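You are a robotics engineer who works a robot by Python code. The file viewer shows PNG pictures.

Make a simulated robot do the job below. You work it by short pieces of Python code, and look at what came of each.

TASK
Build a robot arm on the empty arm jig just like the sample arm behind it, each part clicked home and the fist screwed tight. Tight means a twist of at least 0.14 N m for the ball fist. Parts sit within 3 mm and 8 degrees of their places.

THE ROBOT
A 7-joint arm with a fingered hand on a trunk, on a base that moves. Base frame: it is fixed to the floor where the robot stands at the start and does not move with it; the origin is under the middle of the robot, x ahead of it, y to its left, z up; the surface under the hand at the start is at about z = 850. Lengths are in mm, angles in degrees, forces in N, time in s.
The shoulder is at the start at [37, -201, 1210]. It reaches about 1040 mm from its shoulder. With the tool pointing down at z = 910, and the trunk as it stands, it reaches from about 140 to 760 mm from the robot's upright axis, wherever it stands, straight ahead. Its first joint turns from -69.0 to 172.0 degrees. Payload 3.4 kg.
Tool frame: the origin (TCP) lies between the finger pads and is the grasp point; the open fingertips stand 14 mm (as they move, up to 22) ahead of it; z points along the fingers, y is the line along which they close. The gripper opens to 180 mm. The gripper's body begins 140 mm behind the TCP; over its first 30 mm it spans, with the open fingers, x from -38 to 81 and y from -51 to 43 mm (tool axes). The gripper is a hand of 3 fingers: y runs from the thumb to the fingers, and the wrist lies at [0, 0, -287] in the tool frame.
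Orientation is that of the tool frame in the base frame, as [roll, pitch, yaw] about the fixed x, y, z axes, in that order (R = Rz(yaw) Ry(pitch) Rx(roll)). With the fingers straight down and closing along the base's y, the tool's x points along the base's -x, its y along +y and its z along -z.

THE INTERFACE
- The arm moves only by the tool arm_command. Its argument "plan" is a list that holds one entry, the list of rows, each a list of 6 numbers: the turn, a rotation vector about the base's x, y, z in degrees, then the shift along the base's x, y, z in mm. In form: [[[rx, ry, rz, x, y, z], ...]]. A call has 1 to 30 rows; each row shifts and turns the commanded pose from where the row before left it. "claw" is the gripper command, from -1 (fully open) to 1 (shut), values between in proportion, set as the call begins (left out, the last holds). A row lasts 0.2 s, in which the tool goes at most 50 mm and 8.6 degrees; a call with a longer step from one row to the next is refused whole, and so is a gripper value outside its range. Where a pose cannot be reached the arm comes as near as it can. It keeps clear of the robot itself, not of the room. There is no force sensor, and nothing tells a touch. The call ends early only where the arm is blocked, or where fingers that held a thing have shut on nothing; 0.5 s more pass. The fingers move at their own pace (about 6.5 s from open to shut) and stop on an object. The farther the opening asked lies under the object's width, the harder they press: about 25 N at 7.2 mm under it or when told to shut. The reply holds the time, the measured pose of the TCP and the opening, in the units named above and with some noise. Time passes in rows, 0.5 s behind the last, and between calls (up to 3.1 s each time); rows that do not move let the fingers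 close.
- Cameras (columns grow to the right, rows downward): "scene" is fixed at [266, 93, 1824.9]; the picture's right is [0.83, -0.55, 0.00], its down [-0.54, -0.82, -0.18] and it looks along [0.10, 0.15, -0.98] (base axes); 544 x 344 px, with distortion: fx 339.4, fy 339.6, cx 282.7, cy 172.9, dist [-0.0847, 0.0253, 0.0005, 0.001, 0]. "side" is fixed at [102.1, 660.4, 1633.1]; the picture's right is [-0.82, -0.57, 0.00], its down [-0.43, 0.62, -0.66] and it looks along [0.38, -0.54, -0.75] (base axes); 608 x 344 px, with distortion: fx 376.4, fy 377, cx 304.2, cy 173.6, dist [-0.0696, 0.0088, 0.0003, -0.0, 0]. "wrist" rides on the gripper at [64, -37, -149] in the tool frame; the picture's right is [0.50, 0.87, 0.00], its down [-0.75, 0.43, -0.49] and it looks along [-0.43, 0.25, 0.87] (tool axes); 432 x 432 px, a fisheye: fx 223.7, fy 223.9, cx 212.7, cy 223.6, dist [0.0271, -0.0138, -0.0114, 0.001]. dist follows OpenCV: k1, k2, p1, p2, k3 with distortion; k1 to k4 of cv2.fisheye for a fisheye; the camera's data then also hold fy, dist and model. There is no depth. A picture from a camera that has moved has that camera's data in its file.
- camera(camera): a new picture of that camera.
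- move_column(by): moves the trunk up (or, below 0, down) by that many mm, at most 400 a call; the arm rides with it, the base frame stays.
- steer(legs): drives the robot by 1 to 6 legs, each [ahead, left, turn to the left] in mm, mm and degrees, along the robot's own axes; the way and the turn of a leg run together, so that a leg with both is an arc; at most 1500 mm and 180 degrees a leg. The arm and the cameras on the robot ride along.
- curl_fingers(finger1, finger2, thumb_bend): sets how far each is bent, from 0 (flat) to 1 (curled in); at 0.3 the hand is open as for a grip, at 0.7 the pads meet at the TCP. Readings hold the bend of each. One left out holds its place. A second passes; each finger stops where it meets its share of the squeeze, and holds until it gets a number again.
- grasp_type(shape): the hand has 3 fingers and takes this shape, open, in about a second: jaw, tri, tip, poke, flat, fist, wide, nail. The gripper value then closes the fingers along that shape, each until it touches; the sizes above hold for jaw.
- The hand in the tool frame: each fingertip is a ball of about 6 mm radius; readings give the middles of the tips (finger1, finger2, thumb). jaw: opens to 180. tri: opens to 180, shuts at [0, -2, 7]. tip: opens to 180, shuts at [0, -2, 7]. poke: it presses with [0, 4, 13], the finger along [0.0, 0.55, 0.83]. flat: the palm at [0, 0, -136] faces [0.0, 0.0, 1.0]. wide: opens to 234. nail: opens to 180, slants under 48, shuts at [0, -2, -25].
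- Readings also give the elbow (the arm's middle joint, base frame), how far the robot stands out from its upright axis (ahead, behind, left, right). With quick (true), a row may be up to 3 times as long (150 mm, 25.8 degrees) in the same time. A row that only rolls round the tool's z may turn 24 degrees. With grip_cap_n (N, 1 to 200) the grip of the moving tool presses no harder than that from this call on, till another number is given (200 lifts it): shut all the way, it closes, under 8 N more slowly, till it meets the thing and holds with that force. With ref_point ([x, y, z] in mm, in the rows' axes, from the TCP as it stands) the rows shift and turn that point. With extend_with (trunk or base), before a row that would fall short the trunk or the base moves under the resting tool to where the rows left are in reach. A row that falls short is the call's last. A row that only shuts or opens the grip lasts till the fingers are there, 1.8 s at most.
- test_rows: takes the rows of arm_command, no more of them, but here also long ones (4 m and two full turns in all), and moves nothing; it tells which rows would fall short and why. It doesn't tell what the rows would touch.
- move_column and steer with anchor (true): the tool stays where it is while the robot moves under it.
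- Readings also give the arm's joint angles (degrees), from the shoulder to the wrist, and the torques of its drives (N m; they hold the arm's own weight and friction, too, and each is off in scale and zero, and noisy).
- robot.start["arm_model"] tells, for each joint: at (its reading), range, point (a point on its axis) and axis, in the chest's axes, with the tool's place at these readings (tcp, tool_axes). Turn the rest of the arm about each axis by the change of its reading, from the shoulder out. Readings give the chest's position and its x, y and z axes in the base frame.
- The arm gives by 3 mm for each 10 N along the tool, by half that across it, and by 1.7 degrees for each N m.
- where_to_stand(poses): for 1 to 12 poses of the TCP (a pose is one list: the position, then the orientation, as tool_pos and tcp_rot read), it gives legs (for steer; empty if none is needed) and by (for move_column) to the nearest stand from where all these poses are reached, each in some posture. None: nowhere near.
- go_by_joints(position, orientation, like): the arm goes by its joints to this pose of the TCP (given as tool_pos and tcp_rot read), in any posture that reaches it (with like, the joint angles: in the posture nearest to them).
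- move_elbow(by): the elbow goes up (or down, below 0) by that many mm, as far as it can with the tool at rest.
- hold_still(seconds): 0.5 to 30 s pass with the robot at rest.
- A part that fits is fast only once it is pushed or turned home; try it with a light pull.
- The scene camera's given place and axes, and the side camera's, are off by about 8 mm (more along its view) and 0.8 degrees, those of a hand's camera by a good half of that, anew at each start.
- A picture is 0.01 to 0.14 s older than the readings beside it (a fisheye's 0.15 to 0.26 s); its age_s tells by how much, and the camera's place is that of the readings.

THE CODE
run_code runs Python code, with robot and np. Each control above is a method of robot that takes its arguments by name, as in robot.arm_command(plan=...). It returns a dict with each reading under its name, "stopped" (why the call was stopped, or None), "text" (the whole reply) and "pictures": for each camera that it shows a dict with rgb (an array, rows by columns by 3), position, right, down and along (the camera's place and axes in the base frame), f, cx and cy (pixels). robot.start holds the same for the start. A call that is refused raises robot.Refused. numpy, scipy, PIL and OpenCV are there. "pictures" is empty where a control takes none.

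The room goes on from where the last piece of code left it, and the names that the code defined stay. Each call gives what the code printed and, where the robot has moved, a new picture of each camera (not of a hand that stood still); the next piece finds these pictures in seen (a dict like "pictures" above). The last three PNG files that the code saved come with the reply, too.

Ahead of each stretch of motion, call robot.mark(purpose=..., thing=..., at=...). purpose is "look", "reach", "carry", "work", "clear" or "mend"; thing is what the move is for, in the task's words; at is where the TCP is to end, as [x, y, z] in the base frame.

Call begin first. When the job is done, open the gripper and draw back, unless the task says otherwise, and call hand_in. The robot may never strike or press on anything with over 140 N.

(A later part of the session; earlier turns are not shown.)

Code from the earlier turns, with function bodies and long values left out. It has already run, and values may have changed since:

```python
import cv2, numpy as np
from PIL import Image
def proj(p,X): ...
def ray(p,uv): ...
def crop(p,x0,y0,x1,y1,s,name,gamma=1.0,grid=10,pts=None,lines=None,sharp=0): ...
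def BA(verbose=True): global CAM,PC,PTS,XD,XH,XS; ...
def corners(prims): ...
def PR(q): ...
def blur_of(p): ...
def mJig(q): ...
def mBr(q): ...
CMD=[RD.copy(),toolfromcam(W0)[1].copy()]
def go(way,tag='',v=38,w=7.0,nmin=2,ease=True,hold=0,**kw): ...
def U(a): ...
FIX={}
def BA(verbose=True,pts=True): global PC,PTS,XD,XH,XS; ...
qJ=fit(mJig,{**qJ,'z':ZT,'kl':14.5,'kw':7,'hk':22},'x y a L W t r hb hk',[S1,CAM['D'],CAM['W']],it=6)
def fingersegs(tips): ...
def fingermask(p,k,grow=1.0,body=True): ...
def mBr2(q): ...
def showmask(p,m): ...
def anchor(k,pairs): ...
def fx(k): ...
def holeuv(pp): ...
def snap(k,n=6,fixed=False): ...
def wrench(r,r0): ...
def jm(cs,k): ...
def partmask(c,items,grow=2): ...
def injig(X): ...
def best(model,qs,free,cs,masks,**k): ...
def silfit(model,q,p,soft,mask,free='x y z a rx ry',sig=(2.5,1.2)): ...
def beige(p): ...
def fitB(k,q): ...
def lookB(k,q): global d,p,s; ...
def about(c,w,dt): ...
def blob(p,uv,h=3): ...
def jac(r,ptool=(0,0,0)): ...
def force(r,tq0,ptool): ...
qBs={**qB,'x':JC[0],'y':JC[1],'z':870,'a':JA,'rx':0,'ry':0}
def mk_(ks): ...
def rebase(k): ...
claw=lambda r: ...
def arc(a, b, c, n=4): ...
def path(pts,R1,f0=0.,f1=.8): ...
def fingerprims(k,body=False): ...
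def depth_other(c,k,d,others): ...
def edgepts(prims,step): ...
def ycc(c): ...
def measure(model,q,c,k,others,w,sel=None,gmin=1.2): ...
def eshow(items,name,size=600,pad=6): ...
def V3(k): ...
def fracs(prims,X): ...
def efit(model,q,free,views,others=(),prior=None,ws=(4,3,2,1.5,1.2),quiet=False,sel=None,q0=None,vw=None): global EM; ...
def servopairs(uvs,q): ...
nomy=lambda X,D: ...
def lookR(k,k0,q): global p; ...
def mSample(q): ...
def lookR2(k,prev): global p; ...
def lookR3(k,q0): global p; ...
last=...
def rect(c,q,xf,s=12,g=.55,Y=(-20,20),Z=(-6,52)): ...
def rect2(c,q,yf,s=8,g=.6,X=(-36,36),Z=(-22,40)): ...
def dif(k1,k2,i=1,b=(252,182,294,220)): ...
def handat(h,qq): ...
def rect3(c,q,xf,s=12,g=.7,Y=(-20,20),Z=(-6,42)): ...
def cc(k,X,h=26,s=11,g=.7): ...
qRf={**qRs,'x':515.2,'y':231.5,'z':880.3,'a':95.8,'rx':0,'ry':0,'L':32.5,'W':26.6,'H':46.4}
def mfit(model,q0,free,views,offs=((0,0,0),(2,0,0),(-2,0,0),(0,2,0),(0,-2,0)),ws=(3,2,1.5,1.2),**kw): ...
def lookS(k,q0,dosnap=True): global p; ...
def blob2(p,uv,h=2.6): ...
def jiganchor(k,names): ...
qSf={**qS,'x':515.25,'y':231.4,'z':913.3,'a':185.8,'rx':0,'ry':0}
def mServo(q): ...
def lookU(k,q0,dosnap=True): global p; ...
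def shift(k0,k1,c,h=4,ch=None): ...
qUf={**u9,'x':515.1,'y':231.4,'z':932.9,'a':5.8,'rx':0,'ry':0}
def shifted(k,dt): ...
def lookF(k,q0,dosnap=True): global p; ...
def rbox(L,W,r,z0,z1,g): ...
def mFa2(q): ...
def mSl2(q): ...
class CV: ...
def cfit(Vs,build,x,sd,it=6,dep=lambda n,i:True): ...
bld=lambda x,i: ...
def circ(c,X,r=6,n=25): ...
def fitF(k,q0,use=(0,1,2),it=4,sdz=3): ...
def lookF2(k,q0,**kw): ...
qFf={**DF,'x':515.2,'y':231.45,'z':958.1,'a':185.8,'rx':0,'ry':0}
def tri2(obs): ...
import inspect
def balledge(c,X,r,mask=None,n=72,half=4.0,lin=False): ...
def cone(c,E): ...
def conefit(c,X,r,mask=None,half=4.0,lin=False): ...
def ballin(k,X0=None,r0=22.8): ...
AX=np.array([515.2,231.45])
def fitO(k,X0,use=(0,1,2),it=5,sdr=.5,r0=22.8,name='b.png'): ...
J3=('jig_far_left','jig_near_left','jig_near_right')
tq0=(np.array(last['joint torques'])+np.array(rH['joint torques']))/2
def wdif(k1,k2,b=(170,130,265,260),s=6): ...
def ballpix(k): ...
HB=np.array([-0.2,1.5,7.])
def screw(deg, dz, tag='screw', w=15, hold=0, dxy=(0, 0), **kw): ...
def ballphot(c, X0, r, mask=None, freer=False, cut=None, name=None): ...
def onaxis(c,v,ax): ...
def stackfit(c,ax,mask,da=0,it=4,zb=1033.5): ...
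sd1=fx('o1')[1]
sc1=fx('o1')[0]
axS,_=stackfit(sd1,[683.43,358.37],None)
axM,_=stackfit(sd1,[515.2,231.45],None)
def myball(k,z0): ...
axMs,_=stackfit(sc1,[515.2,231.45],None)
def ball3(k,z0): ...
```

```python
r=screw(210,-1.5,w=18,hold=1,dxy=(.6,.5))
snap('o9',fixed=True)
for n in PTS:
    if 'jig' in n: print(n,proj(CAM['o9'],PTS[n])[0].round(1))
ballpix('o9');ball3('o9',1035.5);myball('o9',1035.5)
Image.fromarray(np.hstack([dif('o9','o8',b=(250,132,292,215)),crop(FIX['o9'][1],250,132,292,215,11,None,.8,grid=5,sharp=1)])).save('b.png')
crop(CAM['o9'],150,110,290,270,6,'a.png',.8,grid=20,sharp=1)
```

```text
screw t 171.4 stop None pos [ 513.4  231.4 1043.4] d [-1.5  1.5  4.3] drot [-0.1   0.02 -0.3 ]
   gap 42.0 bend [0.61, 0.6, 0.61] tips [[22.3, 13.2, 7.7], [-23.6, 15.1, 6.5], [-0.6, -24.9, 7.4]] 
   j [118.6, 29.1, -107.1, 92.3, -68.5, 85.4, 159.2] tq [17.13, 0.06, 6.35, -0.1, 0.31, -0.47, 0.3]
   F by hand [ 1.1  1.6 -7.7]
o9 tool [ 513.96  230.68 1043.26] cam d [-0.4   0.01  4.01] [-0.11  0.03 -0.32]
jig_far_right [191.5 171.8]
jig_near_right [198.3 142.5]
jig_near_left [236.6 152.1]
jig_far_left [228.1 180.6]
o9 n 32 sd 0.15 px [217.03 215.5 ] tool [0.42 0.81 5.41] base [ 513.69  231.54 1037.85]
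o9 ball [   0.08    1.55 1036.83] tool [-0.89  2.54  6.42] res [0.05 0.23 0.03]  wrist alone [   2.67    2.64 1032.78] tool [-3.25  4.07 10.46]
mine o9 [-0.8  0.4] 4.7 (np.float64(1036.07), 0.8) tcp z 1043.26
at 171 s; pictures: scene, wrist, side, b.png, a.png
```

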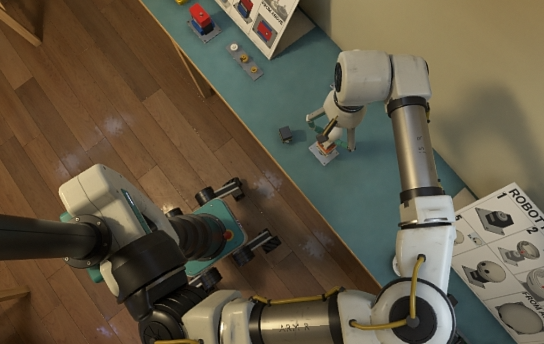

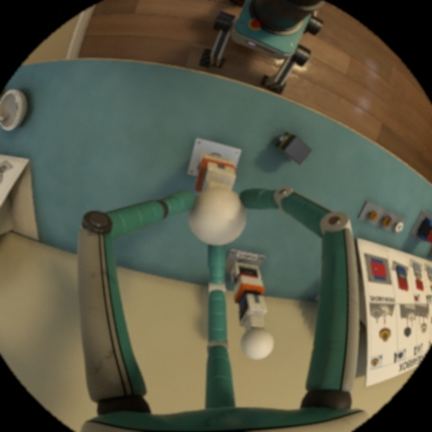

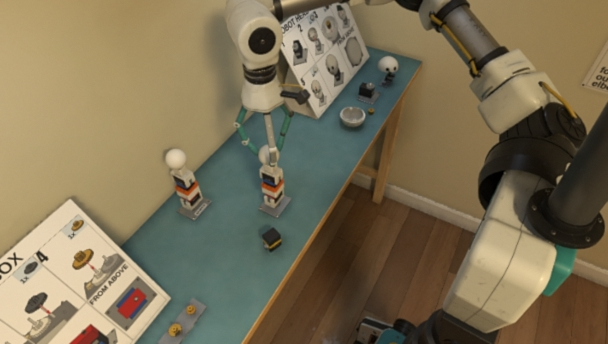

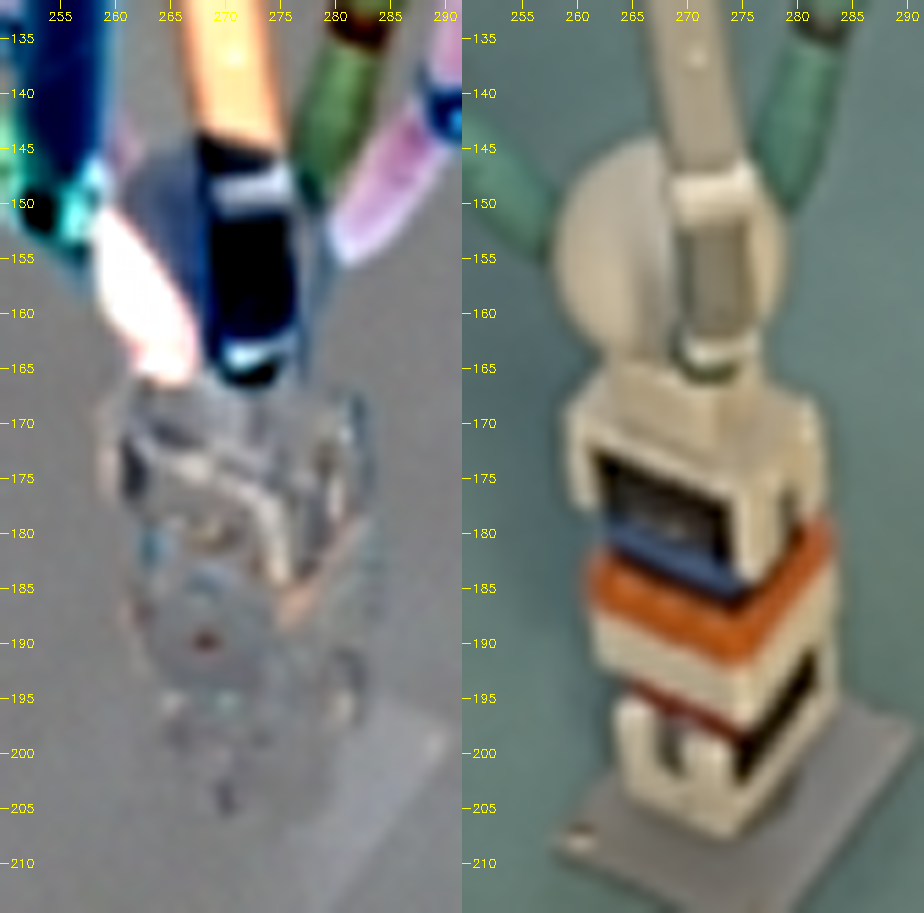

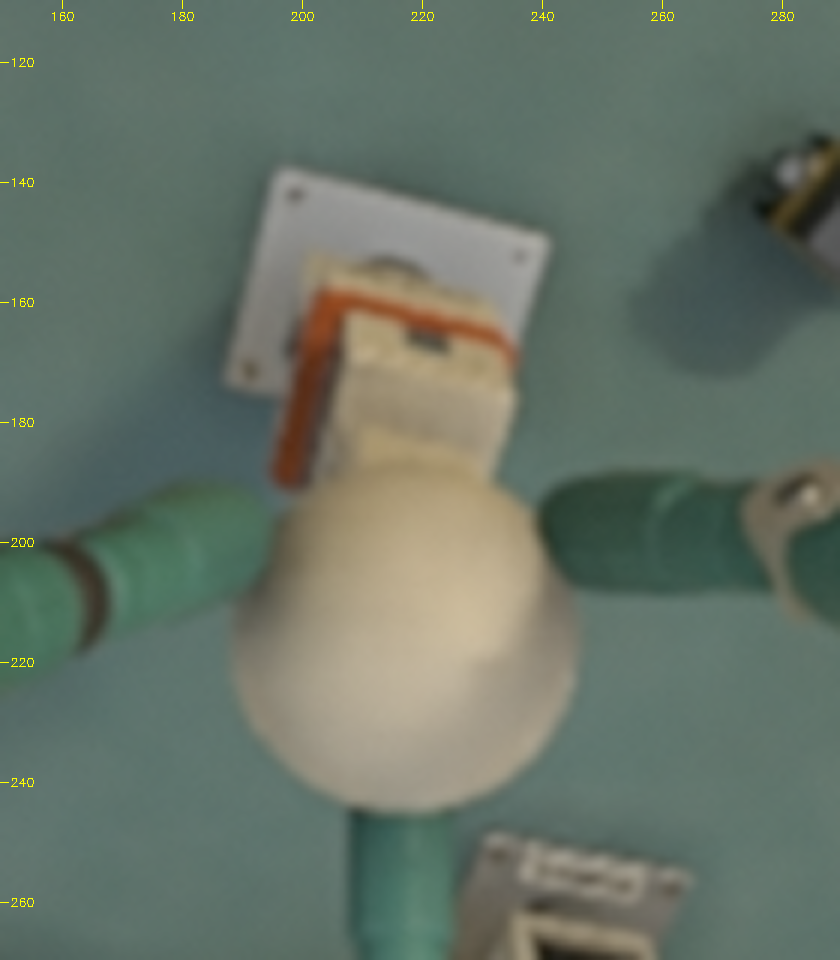

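```python
J4=('jig_far_right','jig_near_left','jig_near_right')
jiganchor('o9',J4);ball3('o9',1036)
r9=last
r=go([(CMD[0],CMD[1]+[-.5,0,5.2])],'pullO',hold=2)
force(r,np.array(r9['joint torques']),(0,0,7));force(r,tq0,(0,0,7))
snap('o10',fixed=True);jiganchor('o10',J4);ballpix('o10');ball3('o10',1036.5);myball('o10',1036.5)
Image.fromarray(np.hstack([dif('o10','o9',b=(250,132,292,215)),crop(FIX['o10'][1],250,132,292,215,11,None,.8,grid=5,sharp=1)])).save('b.png')
Image.fromarray(wdif('o10','o9')).save('a.png')
```

```text
anchor [ 0.15  0.22  0.95 -0.   -0.01  0.12] res [ 0.14  0.33  0.42 -0.44 -0.52  0.16] tool [ 514.11  230.89 1044.21] vs cmd [-0.8   0.95  5.11]
o9 ball [   0.15    1.83 1037.3 ] tool [-0.8   2.58  6.91] res [0.24 0.39 0.3 ]  wrist alone [   2.82    2.86 1033.74] tool [-3.25  4.07 10.46]
pullO t 172.5 stop None pos [ 513.6  230.6 1044.7] d [-0.8  0.7  0.4] drot [-0.08  0.12 -0.3 ]
   gap 41.6 bend [0.61, 0.6, 0.61] tips [[23.3, 14.1, 7.0], [-23.6, 15.1, 6.5], [-0.6, -24.9, 7.4]] 
   j [118.8, 29.1, -107.1, 92.5, -68.3, 85.5, 159.2] tq [22.4, 0.59, 10.76, -1.92, 0.97, -0.17, 0.33]
   F by hand [-0.1 -0.8 12. ]
   F by hand [1.  0.8 4.3]
o10 tool [ 513.63  230.96 1044.61] cam d [-0.75  1.37  0.22] [-0.02  0.14 -0.37]
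anchor [ 0.21 -0.26  0.27 -0.02 -0.02  0.02] res [-0.04  0.15  0.04 -0.11 -0.02 -0.03] tool [ 513.84  230.7  1044.89] vs cmd [-0.57  0.75  0.59]
o10 n 32 sd 0.28 px [217.02 215.34] tool [-0.21  1.23  7.13] base [ 514.26  231.86 1037.75]
o10 ball [   0.21    1.52 1037.  ] tool [-1.15  2.53  7.88] res [0.02 0.85 0.14]  wrist alone [   3.34    2.77 1032.59] tool [-4.02  4.33 12.29]
mine o10 [-0.74 -0.2 ] 5.0 (np.float64(1036.22), 0.74) tcp z 1044.89
at 173 s; pictures: scene, wrist, side, b.png, a.png
```

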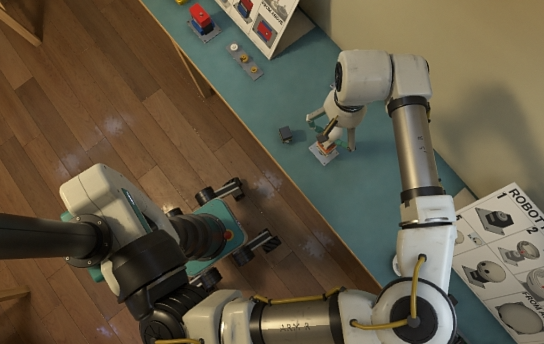

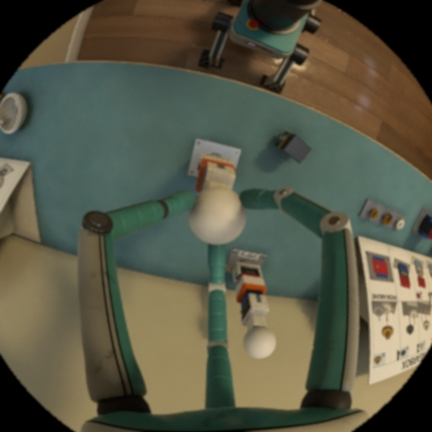

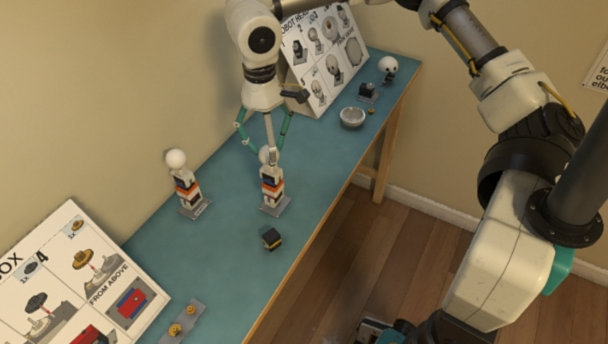

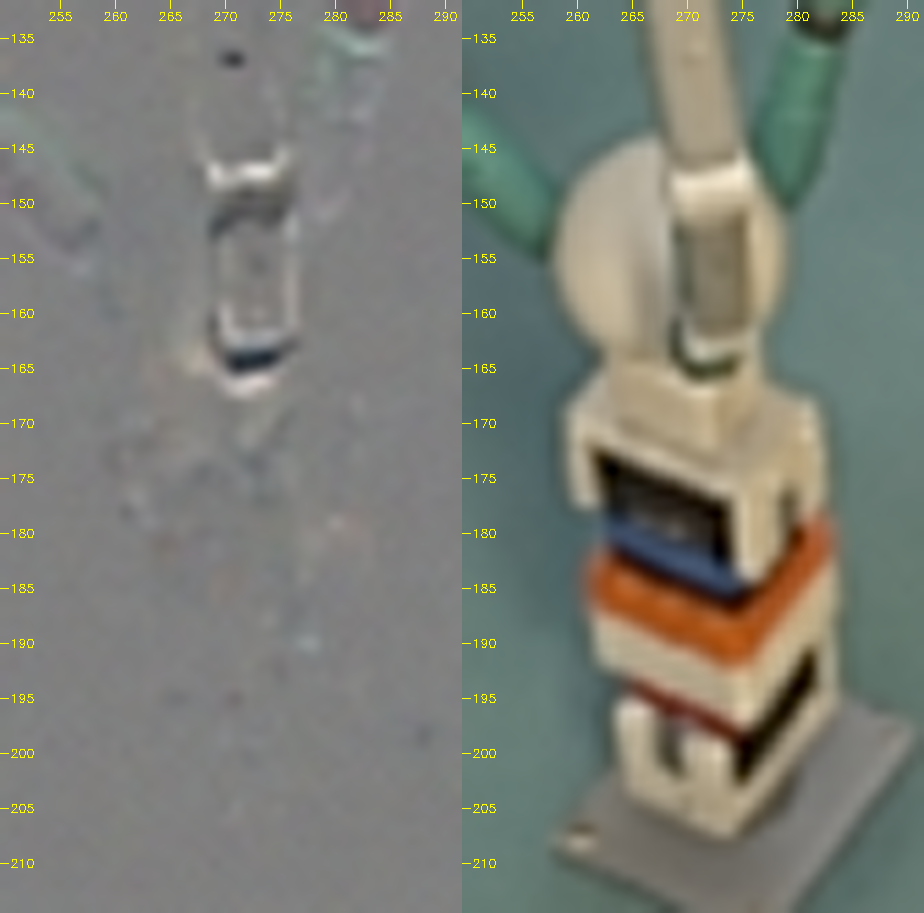

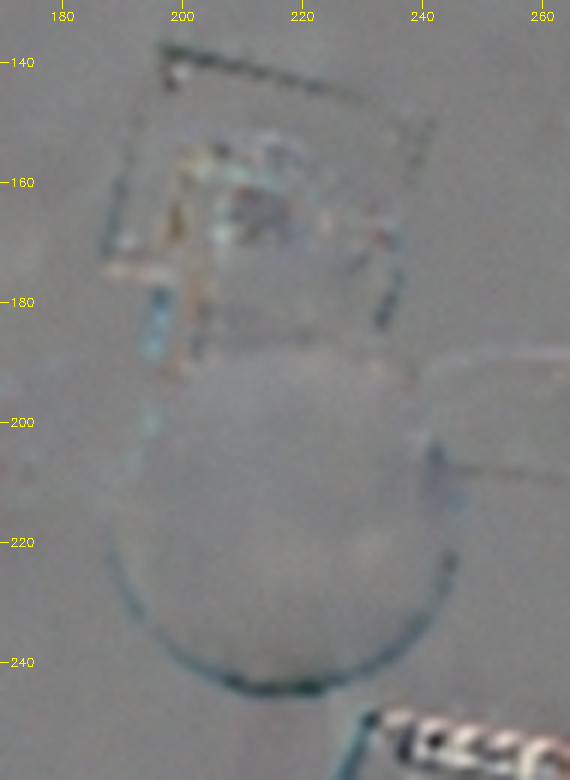

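```python
r10=last
r=go([(CMD[0],CMD[1]+[0,0,-1.8])],'openO',nmin=1,claw=claw(34))
force(r10,np.array(r['joint torques']),(0,0,7));force(r9,np.array(r['joint torques']),(0,0,7))
tqE=np.array(r['joint torques'])
snap('o11',fixed=True);jiganchor('o11',J4);ballpix('o11');ball3('o11',1036.5);myball('o11',1036.5)
Image.fromarray(np.hstack([dif('o11','o10',b=(250,132,292,215)),dif('o11','o1',b=(250,132,292,215)),crop(FIX['o11'][1],250,132,292,215,11,None,.8,grid=5,sharp=1)])).save('b.png')
crop(CAM['o11'],150,110,290,270,6,'a.png',.8,grid=20,sharp=1);
```

```text
openO t 173.4 stop None pos [ 513.1  230.9 1045.1] d [-1.3  1.   2.6] drot [ 0.02  0.1  -0.3 ]
   gap 47.5 bend [0.59, 0.59, 0.6] tips [[25.6, 16.0, 6.5], [-26.6, 16.1, 7.2], [0.6, -29.3, 6.3]] 
   j [118.8, 29.2, -107.0, 92.6, -68.4, 85.5, 159.3] tq [19.66, 1.69, 8.91, -1.32, 0.67, 0.16, 0.28]
   F by hand [0.5 1.2 4.6]
   F by hand [ 0.7  2.  -7.4]
o11 tool [ 513.12  230.4  1045.03] cam d [-1.27 -0.05  2.47] [-0.06  0.   -0.22]
anchor [ 0.5   0.49  0.3   0.03 -0.03 -0.01] res [-0.06  0.1   0.02  0.08  0.07 -0.11] tool [ 513.62  230.89 1045.34] vs cmd [-0.79  0.95  2.84]
o11 n 33 sd 0.78 px [215.85 214.47] tool [-0.28  0.2   7.78] base [ 513.93  231.04 1037.56]
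o11 ball [   0.2     0.76 1036.84] tool [-1.52  1.61  8.5 ] res [0.25 0.88 0.38]  wrist alone [   2.93    2.   1032.67] tool [-3.99  3.33 12.66]
mine o11 [-0.21 -0.06] 4.7 (np.float64(1036.41), 0.21) tcp z 1045.34
at 173 s; pictures: scene, wrist, side, b.png, a.png
```

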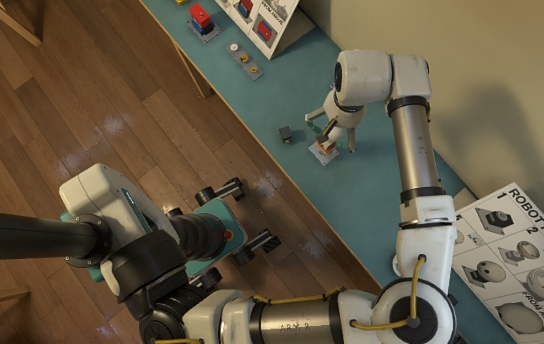

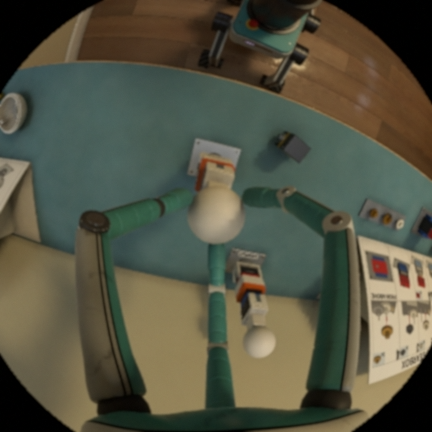

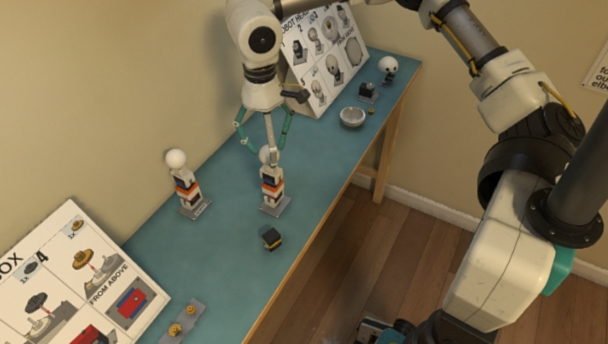

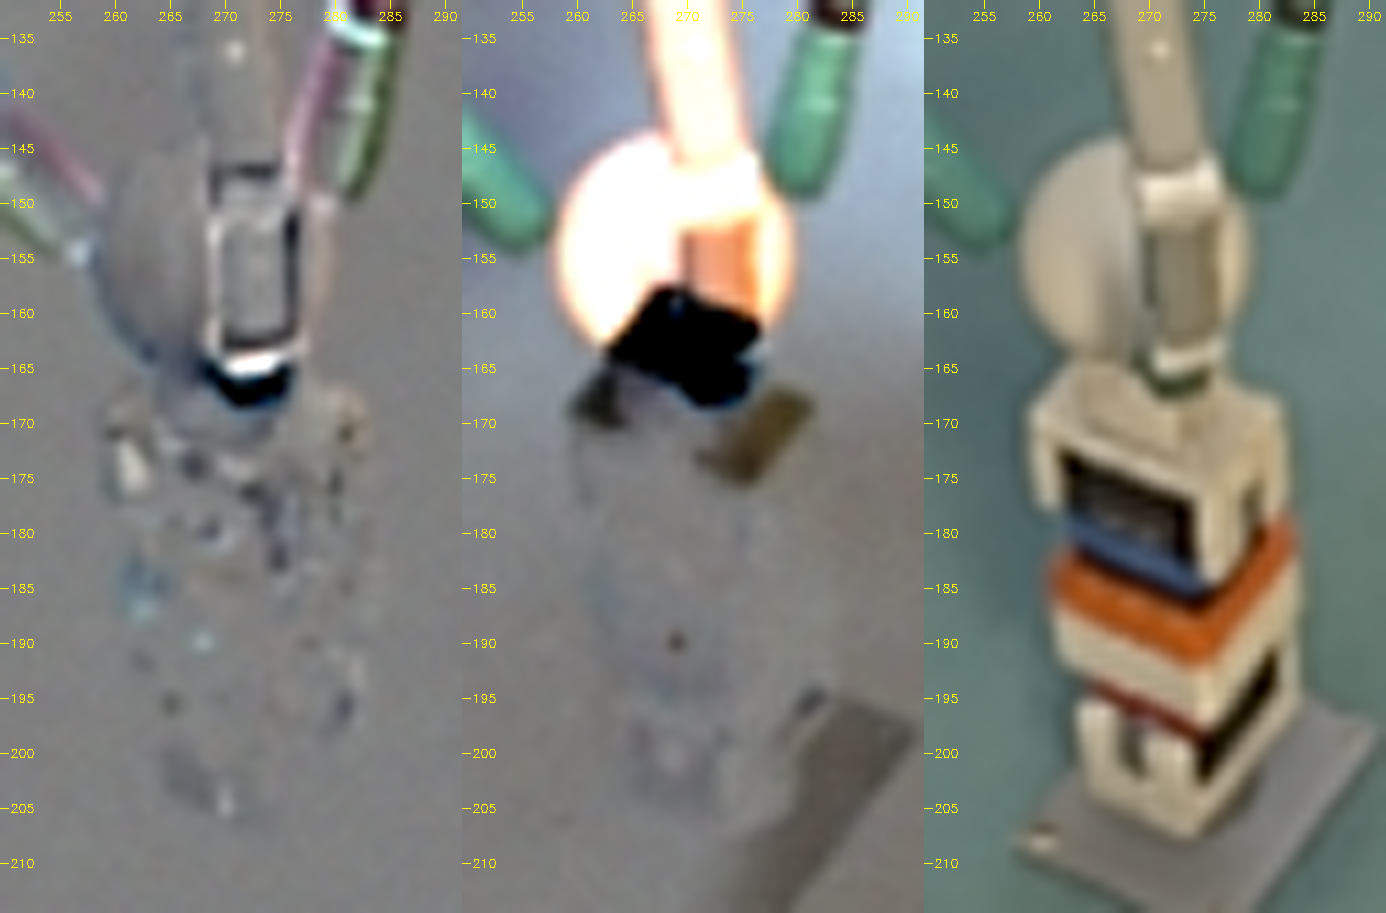

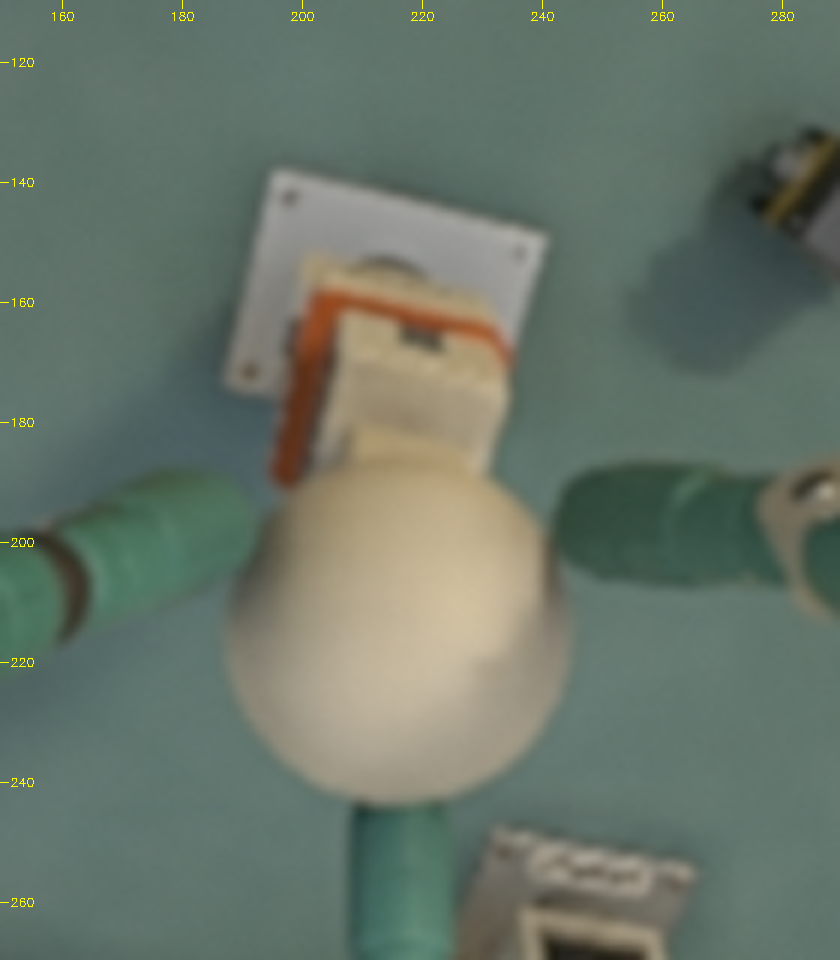

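```python
r=screw(-330,-1.3,'windback',w=23,dxy=(.3,-.6))
tq0=np.array(r['joint torques'])
snap('o12',fixed=True);ball3('o12',1036.5);myball('o12',1036.5)
Image.fromarray(np.hstack([dif('o12','o7',b=(250,132,292,215)),dif('o12','o11',b=(250,132,292,215)),crop(FIX['o12'][1],250,132,292,215,11,None,.8,grid=5,sharp=1)])).save('b.png')
```

```text
windback t 177.4 stop None pos [ 513.7  230.1 1042.6] d [-0.4  0.3  1.4] drot [ 0.13  0.15 -0.3 ]
   gap 54.1 bend [0.58, 0.58, 0.58] tips [[29.5, 16.3, 6.8], [-28.8, 17.9, 7.4], [0.1, -34.8, 7.5]] 
   j [102.1, 30.2, -84.0, 92.1, -82.0, 100.0, -166.8] tq [21.2, 1.12, 9.17, 1.04, 0.63, 0.07, 0.31]
   F by hand [0.1 0.1 0.2]
o12 tool [ 513.31  230.26 1042.34] cam d [-1.12  0.65  0.87] [ 0.13  0.16 -0.34]
o12 ball [  -1.26    0.28 1037.7 ] tool [0.46 1.53 4.63] res [0.16 0.04 0.16]  wrist alone [  -3.3     0.09 1041.07] tool [1.9  0.06 1.28]
mine o12 [0.82 0.05] 2.1 (np.float64(1036.57), -0.82) tcp z 1042.34
at 177 s; pictures: scene, wrist, side, b.png
```

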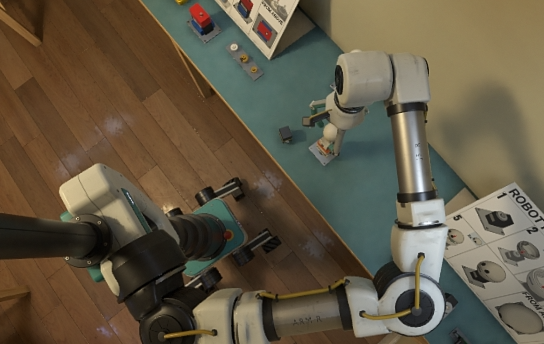

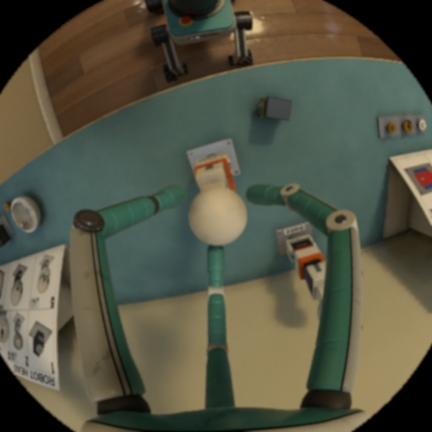

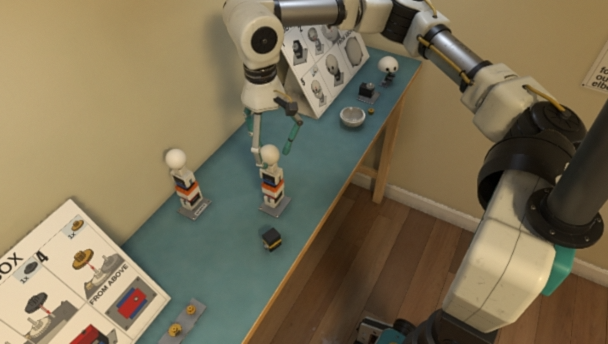

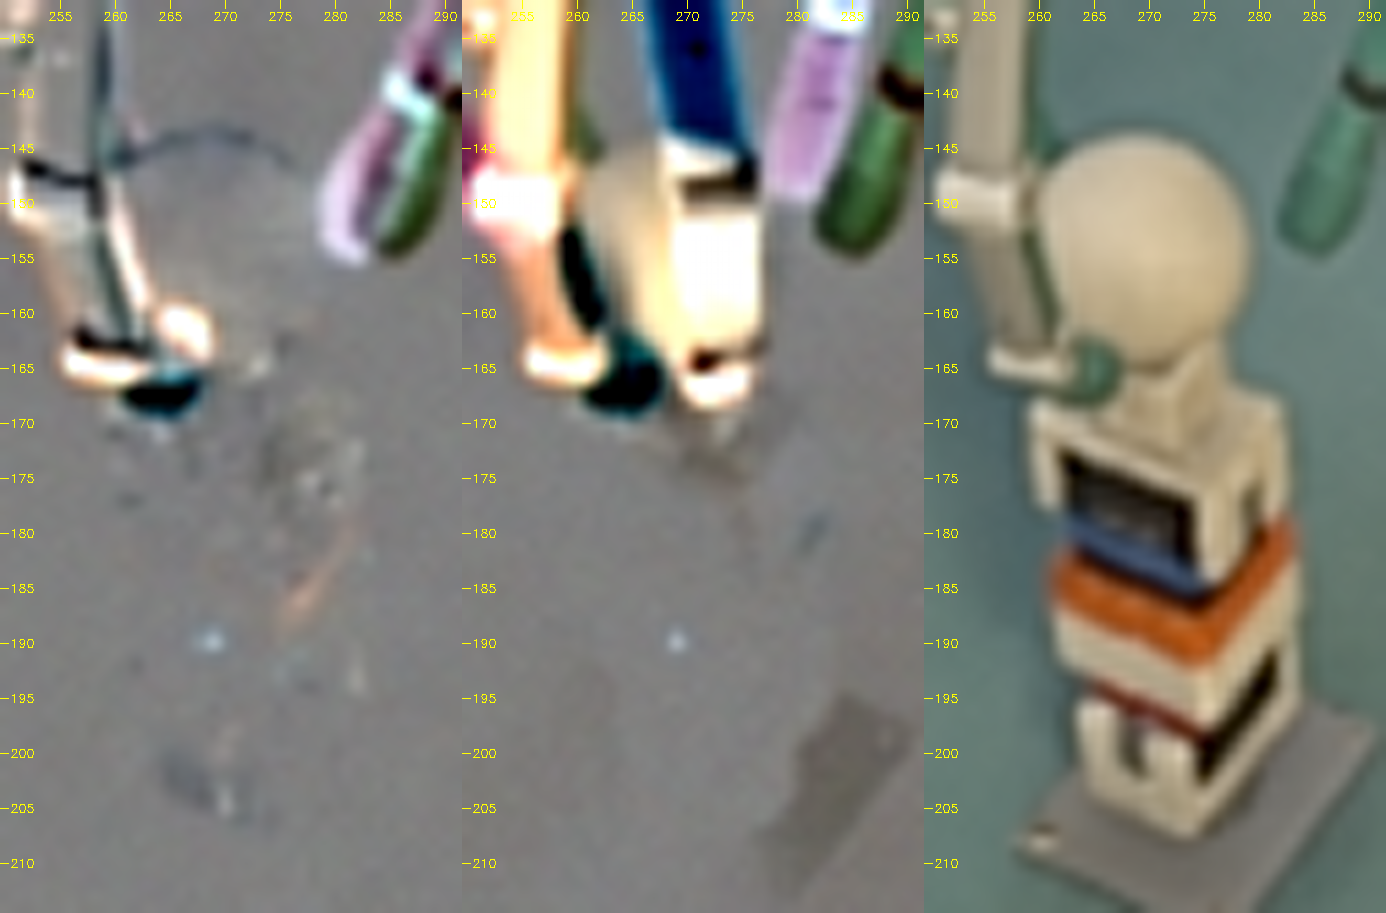

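```python
r=go([(CMD[0],CMD[1]+[0,0,.5])],'gripO',nmin=1,claw=1)
force(r,tq0,(0,0,7))
snap('o13',fixed=True);jiganchor('o13',J3);ball3('o13',1036.5);myball('o13',1036.5)
r=screw(120,-1.4,w=20,hold=1)
snap('o14',fixed=True);jiganchor('o14',('jig_far_left','jig_near_left'));ball3('o14',1036);myball('o14',1036)
Image.fromarray(np.hstack([dif('o14','o8',b=(250,132,292,215)),dif('o14','o13',b=(250,132,292,215)),crop(FIX['o14'][1],250,132,292,215,11,None,.8,grid=5,sharp=1)])).save('b.png')
```

```text
gripO t 178.7 stop None pos [ 513.1  230.8 1043. ] d [-1.   1.   1.3] drot [ 0.06  0.08 -0.3 ]
   gap 42.9 bend [0.61, 0.6, 0.61] tips [[24.4, 12.6, 6.5], [-25.5, 14.2, 7.1], [-0.3, -25.2, 6.1]] 
   j [102.1, 30.1, -84.0, 92.0, -82.1, 100.0, -166.9] tq [21.65, 2.25, 10.19, 0.61, 0.52, 0.05, 0.26]
   F by hand [ 0.8 -0.5  1.8]
o13 tool [ 514.14  231.19 1042.64] cam d [1.13 1.82 0.58] [ 0.1  -0.08 -0.22]
anchor [-0.23 -0.05  0.44  0.    0.01  0.  ] res [ 0.17  0.13 -0.01 -0.08 -0.16 -0.05] tool [ 513.9   231.14 1043.08] vs cmd [-0.15  1.38  1.38]
o13 ball [  -0.69    0.73 1038.47] tool [0.2  1.17 4.62] res [0.51 0.09 0.52]  wrist alone [  -3.14    0.58 1042.59] tool [ 1.98 -0.52  0.49]
mine o13 [0.47 0.35] 2.8 (np.float64(1036.99), -0.47) tcp z 1043.08
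screw t 180.8 stop None pos [ 514.1  233.7 1040.8] d [-0.7  1.4  0.5] drot [ 0.19  0.07 -0.3 ]
   gap 42.4 bend [0.61, 0.6, 0.61] tips [[24.4, 12.6, 6.5], [-23.7, 14.5, 6.9], [-0.3, -25.2, 6.1]] 
   j [105.9, 30.1, -89.4, 92.0, -79.0, 96.4, -47.2] tq [20.66, 2.09, 8.95, 1.11, 0.83, 0.53, 0.31]
   F by hand [-1.2 -1.3  0. ]
o14 tool [ 513.97  233.6  1041.36] cam d [-1.    1.23  1.62] [ 0.2   0.14 -0.4 ]
anchor [ 0.53 -0.89  0.14 -0.04 -0.03 -0.01] res [ 0.13 -0.02 -0.04  0.05] tool [ 514.5   232.71 1041.5 ] vs cmd [-0.34  0.44  1.2 ]
o14 ball [  -1.49   -0.51 1036.4 ] tool [-1.34  1.41  5.1 ] res [0.27 0.13 0.28]  wrist alone [   0.75    1.7  1040.31] tool [1.51 0.07 1.19]
mine o14 [1.66 0.04] 2.9 (np.float64(1036.06), -1.66) tcp z 1041.5
at 181 s; pictures: scene, wrist, side, b.png
```

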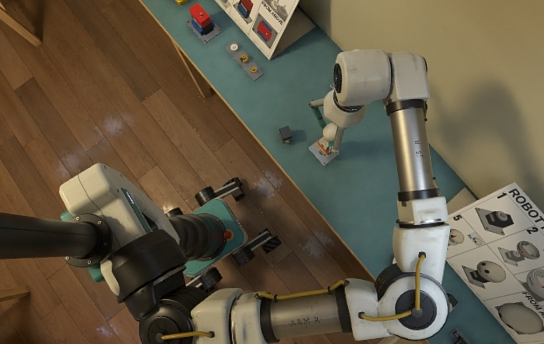

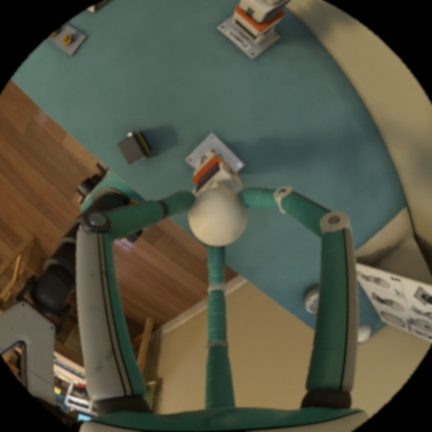

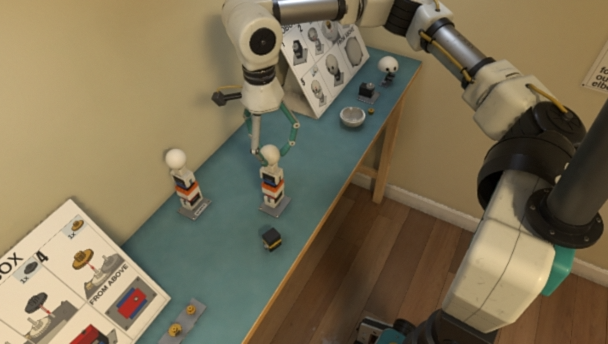

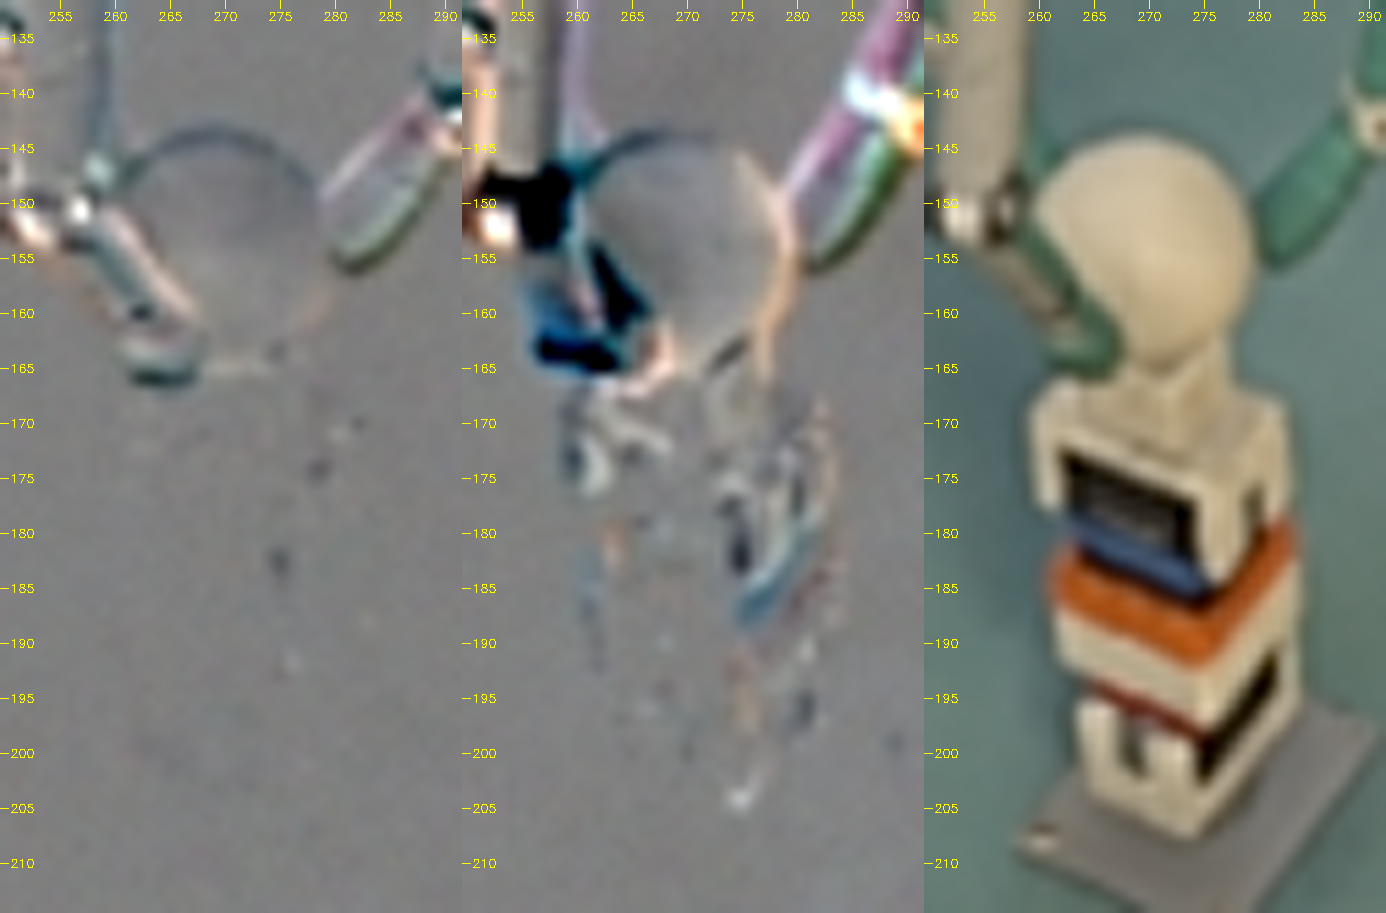

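```python
TURN=450
HBn=np.array([-0.7,2.0,7.]);dx=(CMD[0]@(HB-HBn))[:2];HB=HBn
r=screw(210,-0.7,w=22,dxy=dx);TURN+=210
assert r['stopped'] is None and r['joint torques'][6]<0.42
def regrip(k,dz=0.):
    global tq0
    r=go([(CMD[0],CMD[1])],'openO',nmin=1,claw=claw(34));assert r['finger_gap']>46
    r=screw(-330,dz,'windback',w=23.5);assert r['stopped'] is None
    tq0=np.array(r['joint torques'])
    snap(k,fixed=True);z=1037.4-TURN/360;ball3(k,z);myball(k,z)
    r=go([(CMD[0],CMD[1])],'gripO',nmin=1,claw=1);force(r,tq0,(0,0,7));return r
r=regrip('o15')
Image.fromarray(np.hstack([dif('o15','o12',b=(250,132,292,215)),crop(FIX['o15'][1],250,132,292,215,11,None,.8,grid=5,sharp=1)])).save('b.png')
```

```text
screw t 183.6 stop None pos [ 513.8  229.1 1041.4] d [-0.3  0.2  1.8] drot [ 0.08 -0.12  0.  ]
   gap 42.8 bend [0.61, 0.6, 0.61] tips [[22.8, 14.6, 6.9], [-25.6, 16.2, 6.5], [0.0, -23.7, 5.4]] 
   j [117.5, 29.8, -105.6, 92.9, -69.6, 86.0, 159.4] tq [20.34, 1.41, 9.02, -0.65, 0.81, 0.0, 0.3]
   F by hand [ 0.1  0.3 -0.1]
openO t 184.8 stop None pos [ 513.7  229.3 1041.4] d [-0.4  0.4  1.8] drot [ 0.18 -0.13  0.  ]
   gap 55.4 bend [0.58, 0.58, 0.58] tips [[29.3, 17.2, 7.7], [-28.5, 16.2, 6.9], [0.1, -34.2, 6.7]] 
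   j [117.4, 29.8, -105.6, 92.9, -69.6, 86.0, 159.4] tq [19.83, 1.31, 8.92, -0.97, 0.63, 0.15, 0.26]
windback t 188.6 stop None pos [ 510.5  230.  1040.9] d [-2.8  0.3  1.3] drot [ 0.27  0.16 -0.3 ]
   gap 54.1 bend [0.58, 0.58, 0.58] tips [[29.3, 17.2, 7.7], [-28.5, 16.2, 6.9], [0.2, -34.5, 7.3]] 
   j [99.9, 30.3, -83.0, 92.4, -83.5, 100.1, -166.7] tq [20.21, 1.46, 9.34, 1.3, 0.57, 0.21, 0.27]
   F by hand [-0.2 -0.4 -0.8]
o15 tool [ 511.25  229.66 1040.83] cam d [-1.35 -0.39  1.15] [ 0.15  0.25 -0.31]
o15 ball [  -1.27   -0.12 1035.93] tool [-0.99  3.01  4.9 ] res [0.33 0.05 0.33]  wrist alone [  -4.57   -0.3  1040.66] tool [1.44 0.74 0.17]
mine o15 [0.79 0.  ] 1.8 (np.float64(1035.57), -0.79) tcp z 1040.83
gripO t 190.4 stop None pos [ 512.8  230.3 1039.4] d [-0.5  0.6 -0.2] drot [ 0.19  0.23 -0.5 ]
   gap 41.8 bend [0.61, 0.6, 0.62] tips [[22.6, 13.0, 6.8], [-25.3, 14.1, 7.2], [0.3, -23.3, 5.7]] 
   j [99.8, 30.2, -83.1, 92.4, -83.6, 100.1, -166.6] tq [23.44, 1.72, 11.3, 0.28, 0.7, 0.03, 0.22]
   F by hand [1.2 0.1 5.9]
at 190 s; pictures: scene, wrist, side, b.png
```

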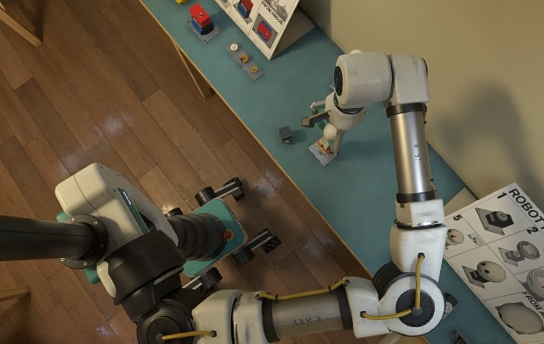

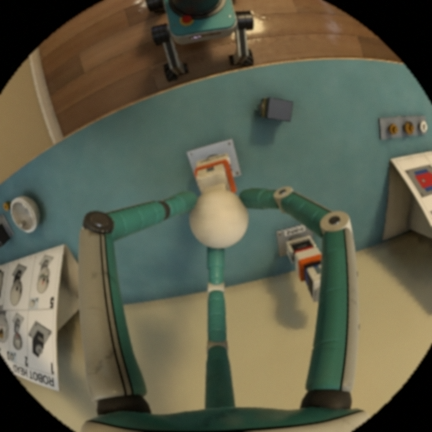

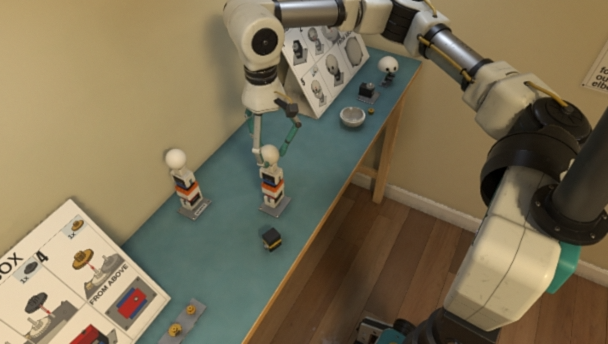

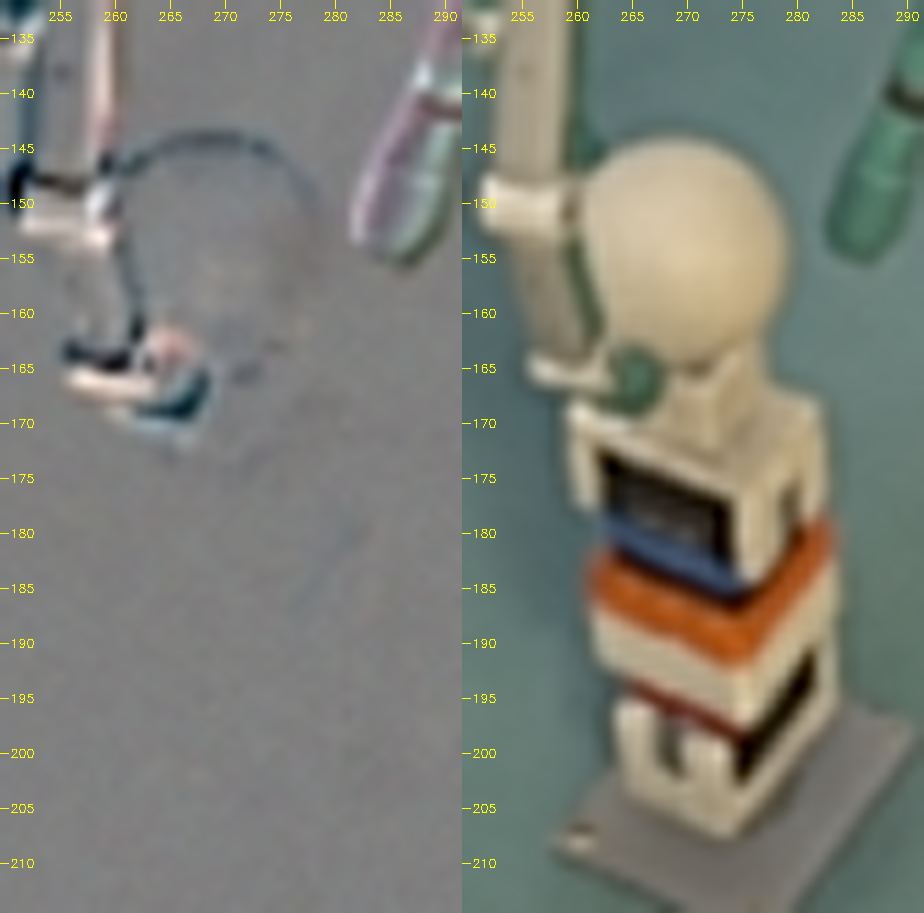

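```python
r=screw(330,-3.0,w=23.5,dxy=(.4,.2));TURN+=330
assert r['stopped'] is None and r['joint torques'][6]<0.40
r=regrip('o16',3.0)
Image.fromarray(np.hstack([dif('o16','o15',b=(250,132,292,215)),crop(FIX['o16'][1],250,132,292,215,11,None,.8,grid=5,sharp=1),crop(FIX['o16'][1],160,132,202,215,11,None,.8,grid=5,sharp=1)])).save('b.png')
```

```text
screw t 194.2 stop None pos [ 513.1  230.1 1038.5] d [-1.4  1.   1.9] drot [ 0.12  0.08 -0.4 ]
   gap 40.9 bend [0.61, 0.6, 0.62] tips [[23.2, 14.4, 7.3], [-25.3, 14.1, 7.2], [0.4, -23.3, 7.4]] 
   j [111.9, 30.2, -100.0, 92.6, -74.0, 89.1, 160.9] tq [20.93, 1.13, 9.71, -1.23, 0.68, -0.7, 0.32]
   F by hand [2.  2.4 1.1]
openO t 195.9 stop None pos [ 514.5  229.5 1037.2] d [-0.   0.4  0.6] drot [ 0.12  0.08 -0.2 ]
   gap 56.0 bend [0.58, 0.58, 0.58] tips [[29.3, 16.7, 7.1], [-29.7, 16.4, 7.0], [-0.1, -33.9, 6.6]] 
   j [111.8, 30.3, -99.9, 92.6, -74.0, 89.1, 160.8] tq [19.69, 1.8, 8.9, -0.14, 0.56, 0.09, 0.31]
windback t 199.8 stop None pos [ 512.9  231.6 1041. ] d [-0.8  1.7  1.4] drot [ 0.12  0.29 -0.1 ]
   gap 56.0 bend [0.58, 0.58, 0.58] tips [[29.3, 16.7, 7.1], [-29.7, 16.4, 7.0], [-0.1, -33.9, 6.6]] 
   j [99.4, 30.0, -82.5, 92.1, -83.8, 100.6, -167.0] tq [20.64, 1.38, 9.55, 0.85, 0.62, 0.25, 0.22]
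   F by hand [ 0.  -0.1  0.9]
o16 tool [ 512.89  230.98 1041.25] cam d [-0.86  0.46  1.91] [0.18 0.2  0.  ]
o16 ball [  -1.17    0.75 1036.34] tool [-0.11  1.67  4.91] res [0.35 0.16 0.33]  wrist alone [  -2.42    0.49 1038.9 ] tool [0.69 0.66 2.36]
mine o16 [0.53 0.07] 2.0 (np.float64(1034.75), -0.53) tcp z 1041.25
gripO t 200.9 stop None pos [ 512.9  231.6 1040.9] d [-0.8  1.7  1.3] drot [ 0.13  0.15 -0.2 ]
   gap 42.3 bend [0.61, 0.6, 0.61] tips [[22.6, 13.1, 7.5], [-24.6, 13.9, 7.1], [0.0, -24.6, 6.8]] 
   j [99.4, 30.0, -82.5, 92.1, -83.8, 100.6, -166.9] tq [20.7, 2.15, 9.49, 1.21, 0.7, 0.16, 0.29]
   F by hand [-0.1  0.2  0.1]
at 201 s; pictures: scene, wrist, side, b.png
```

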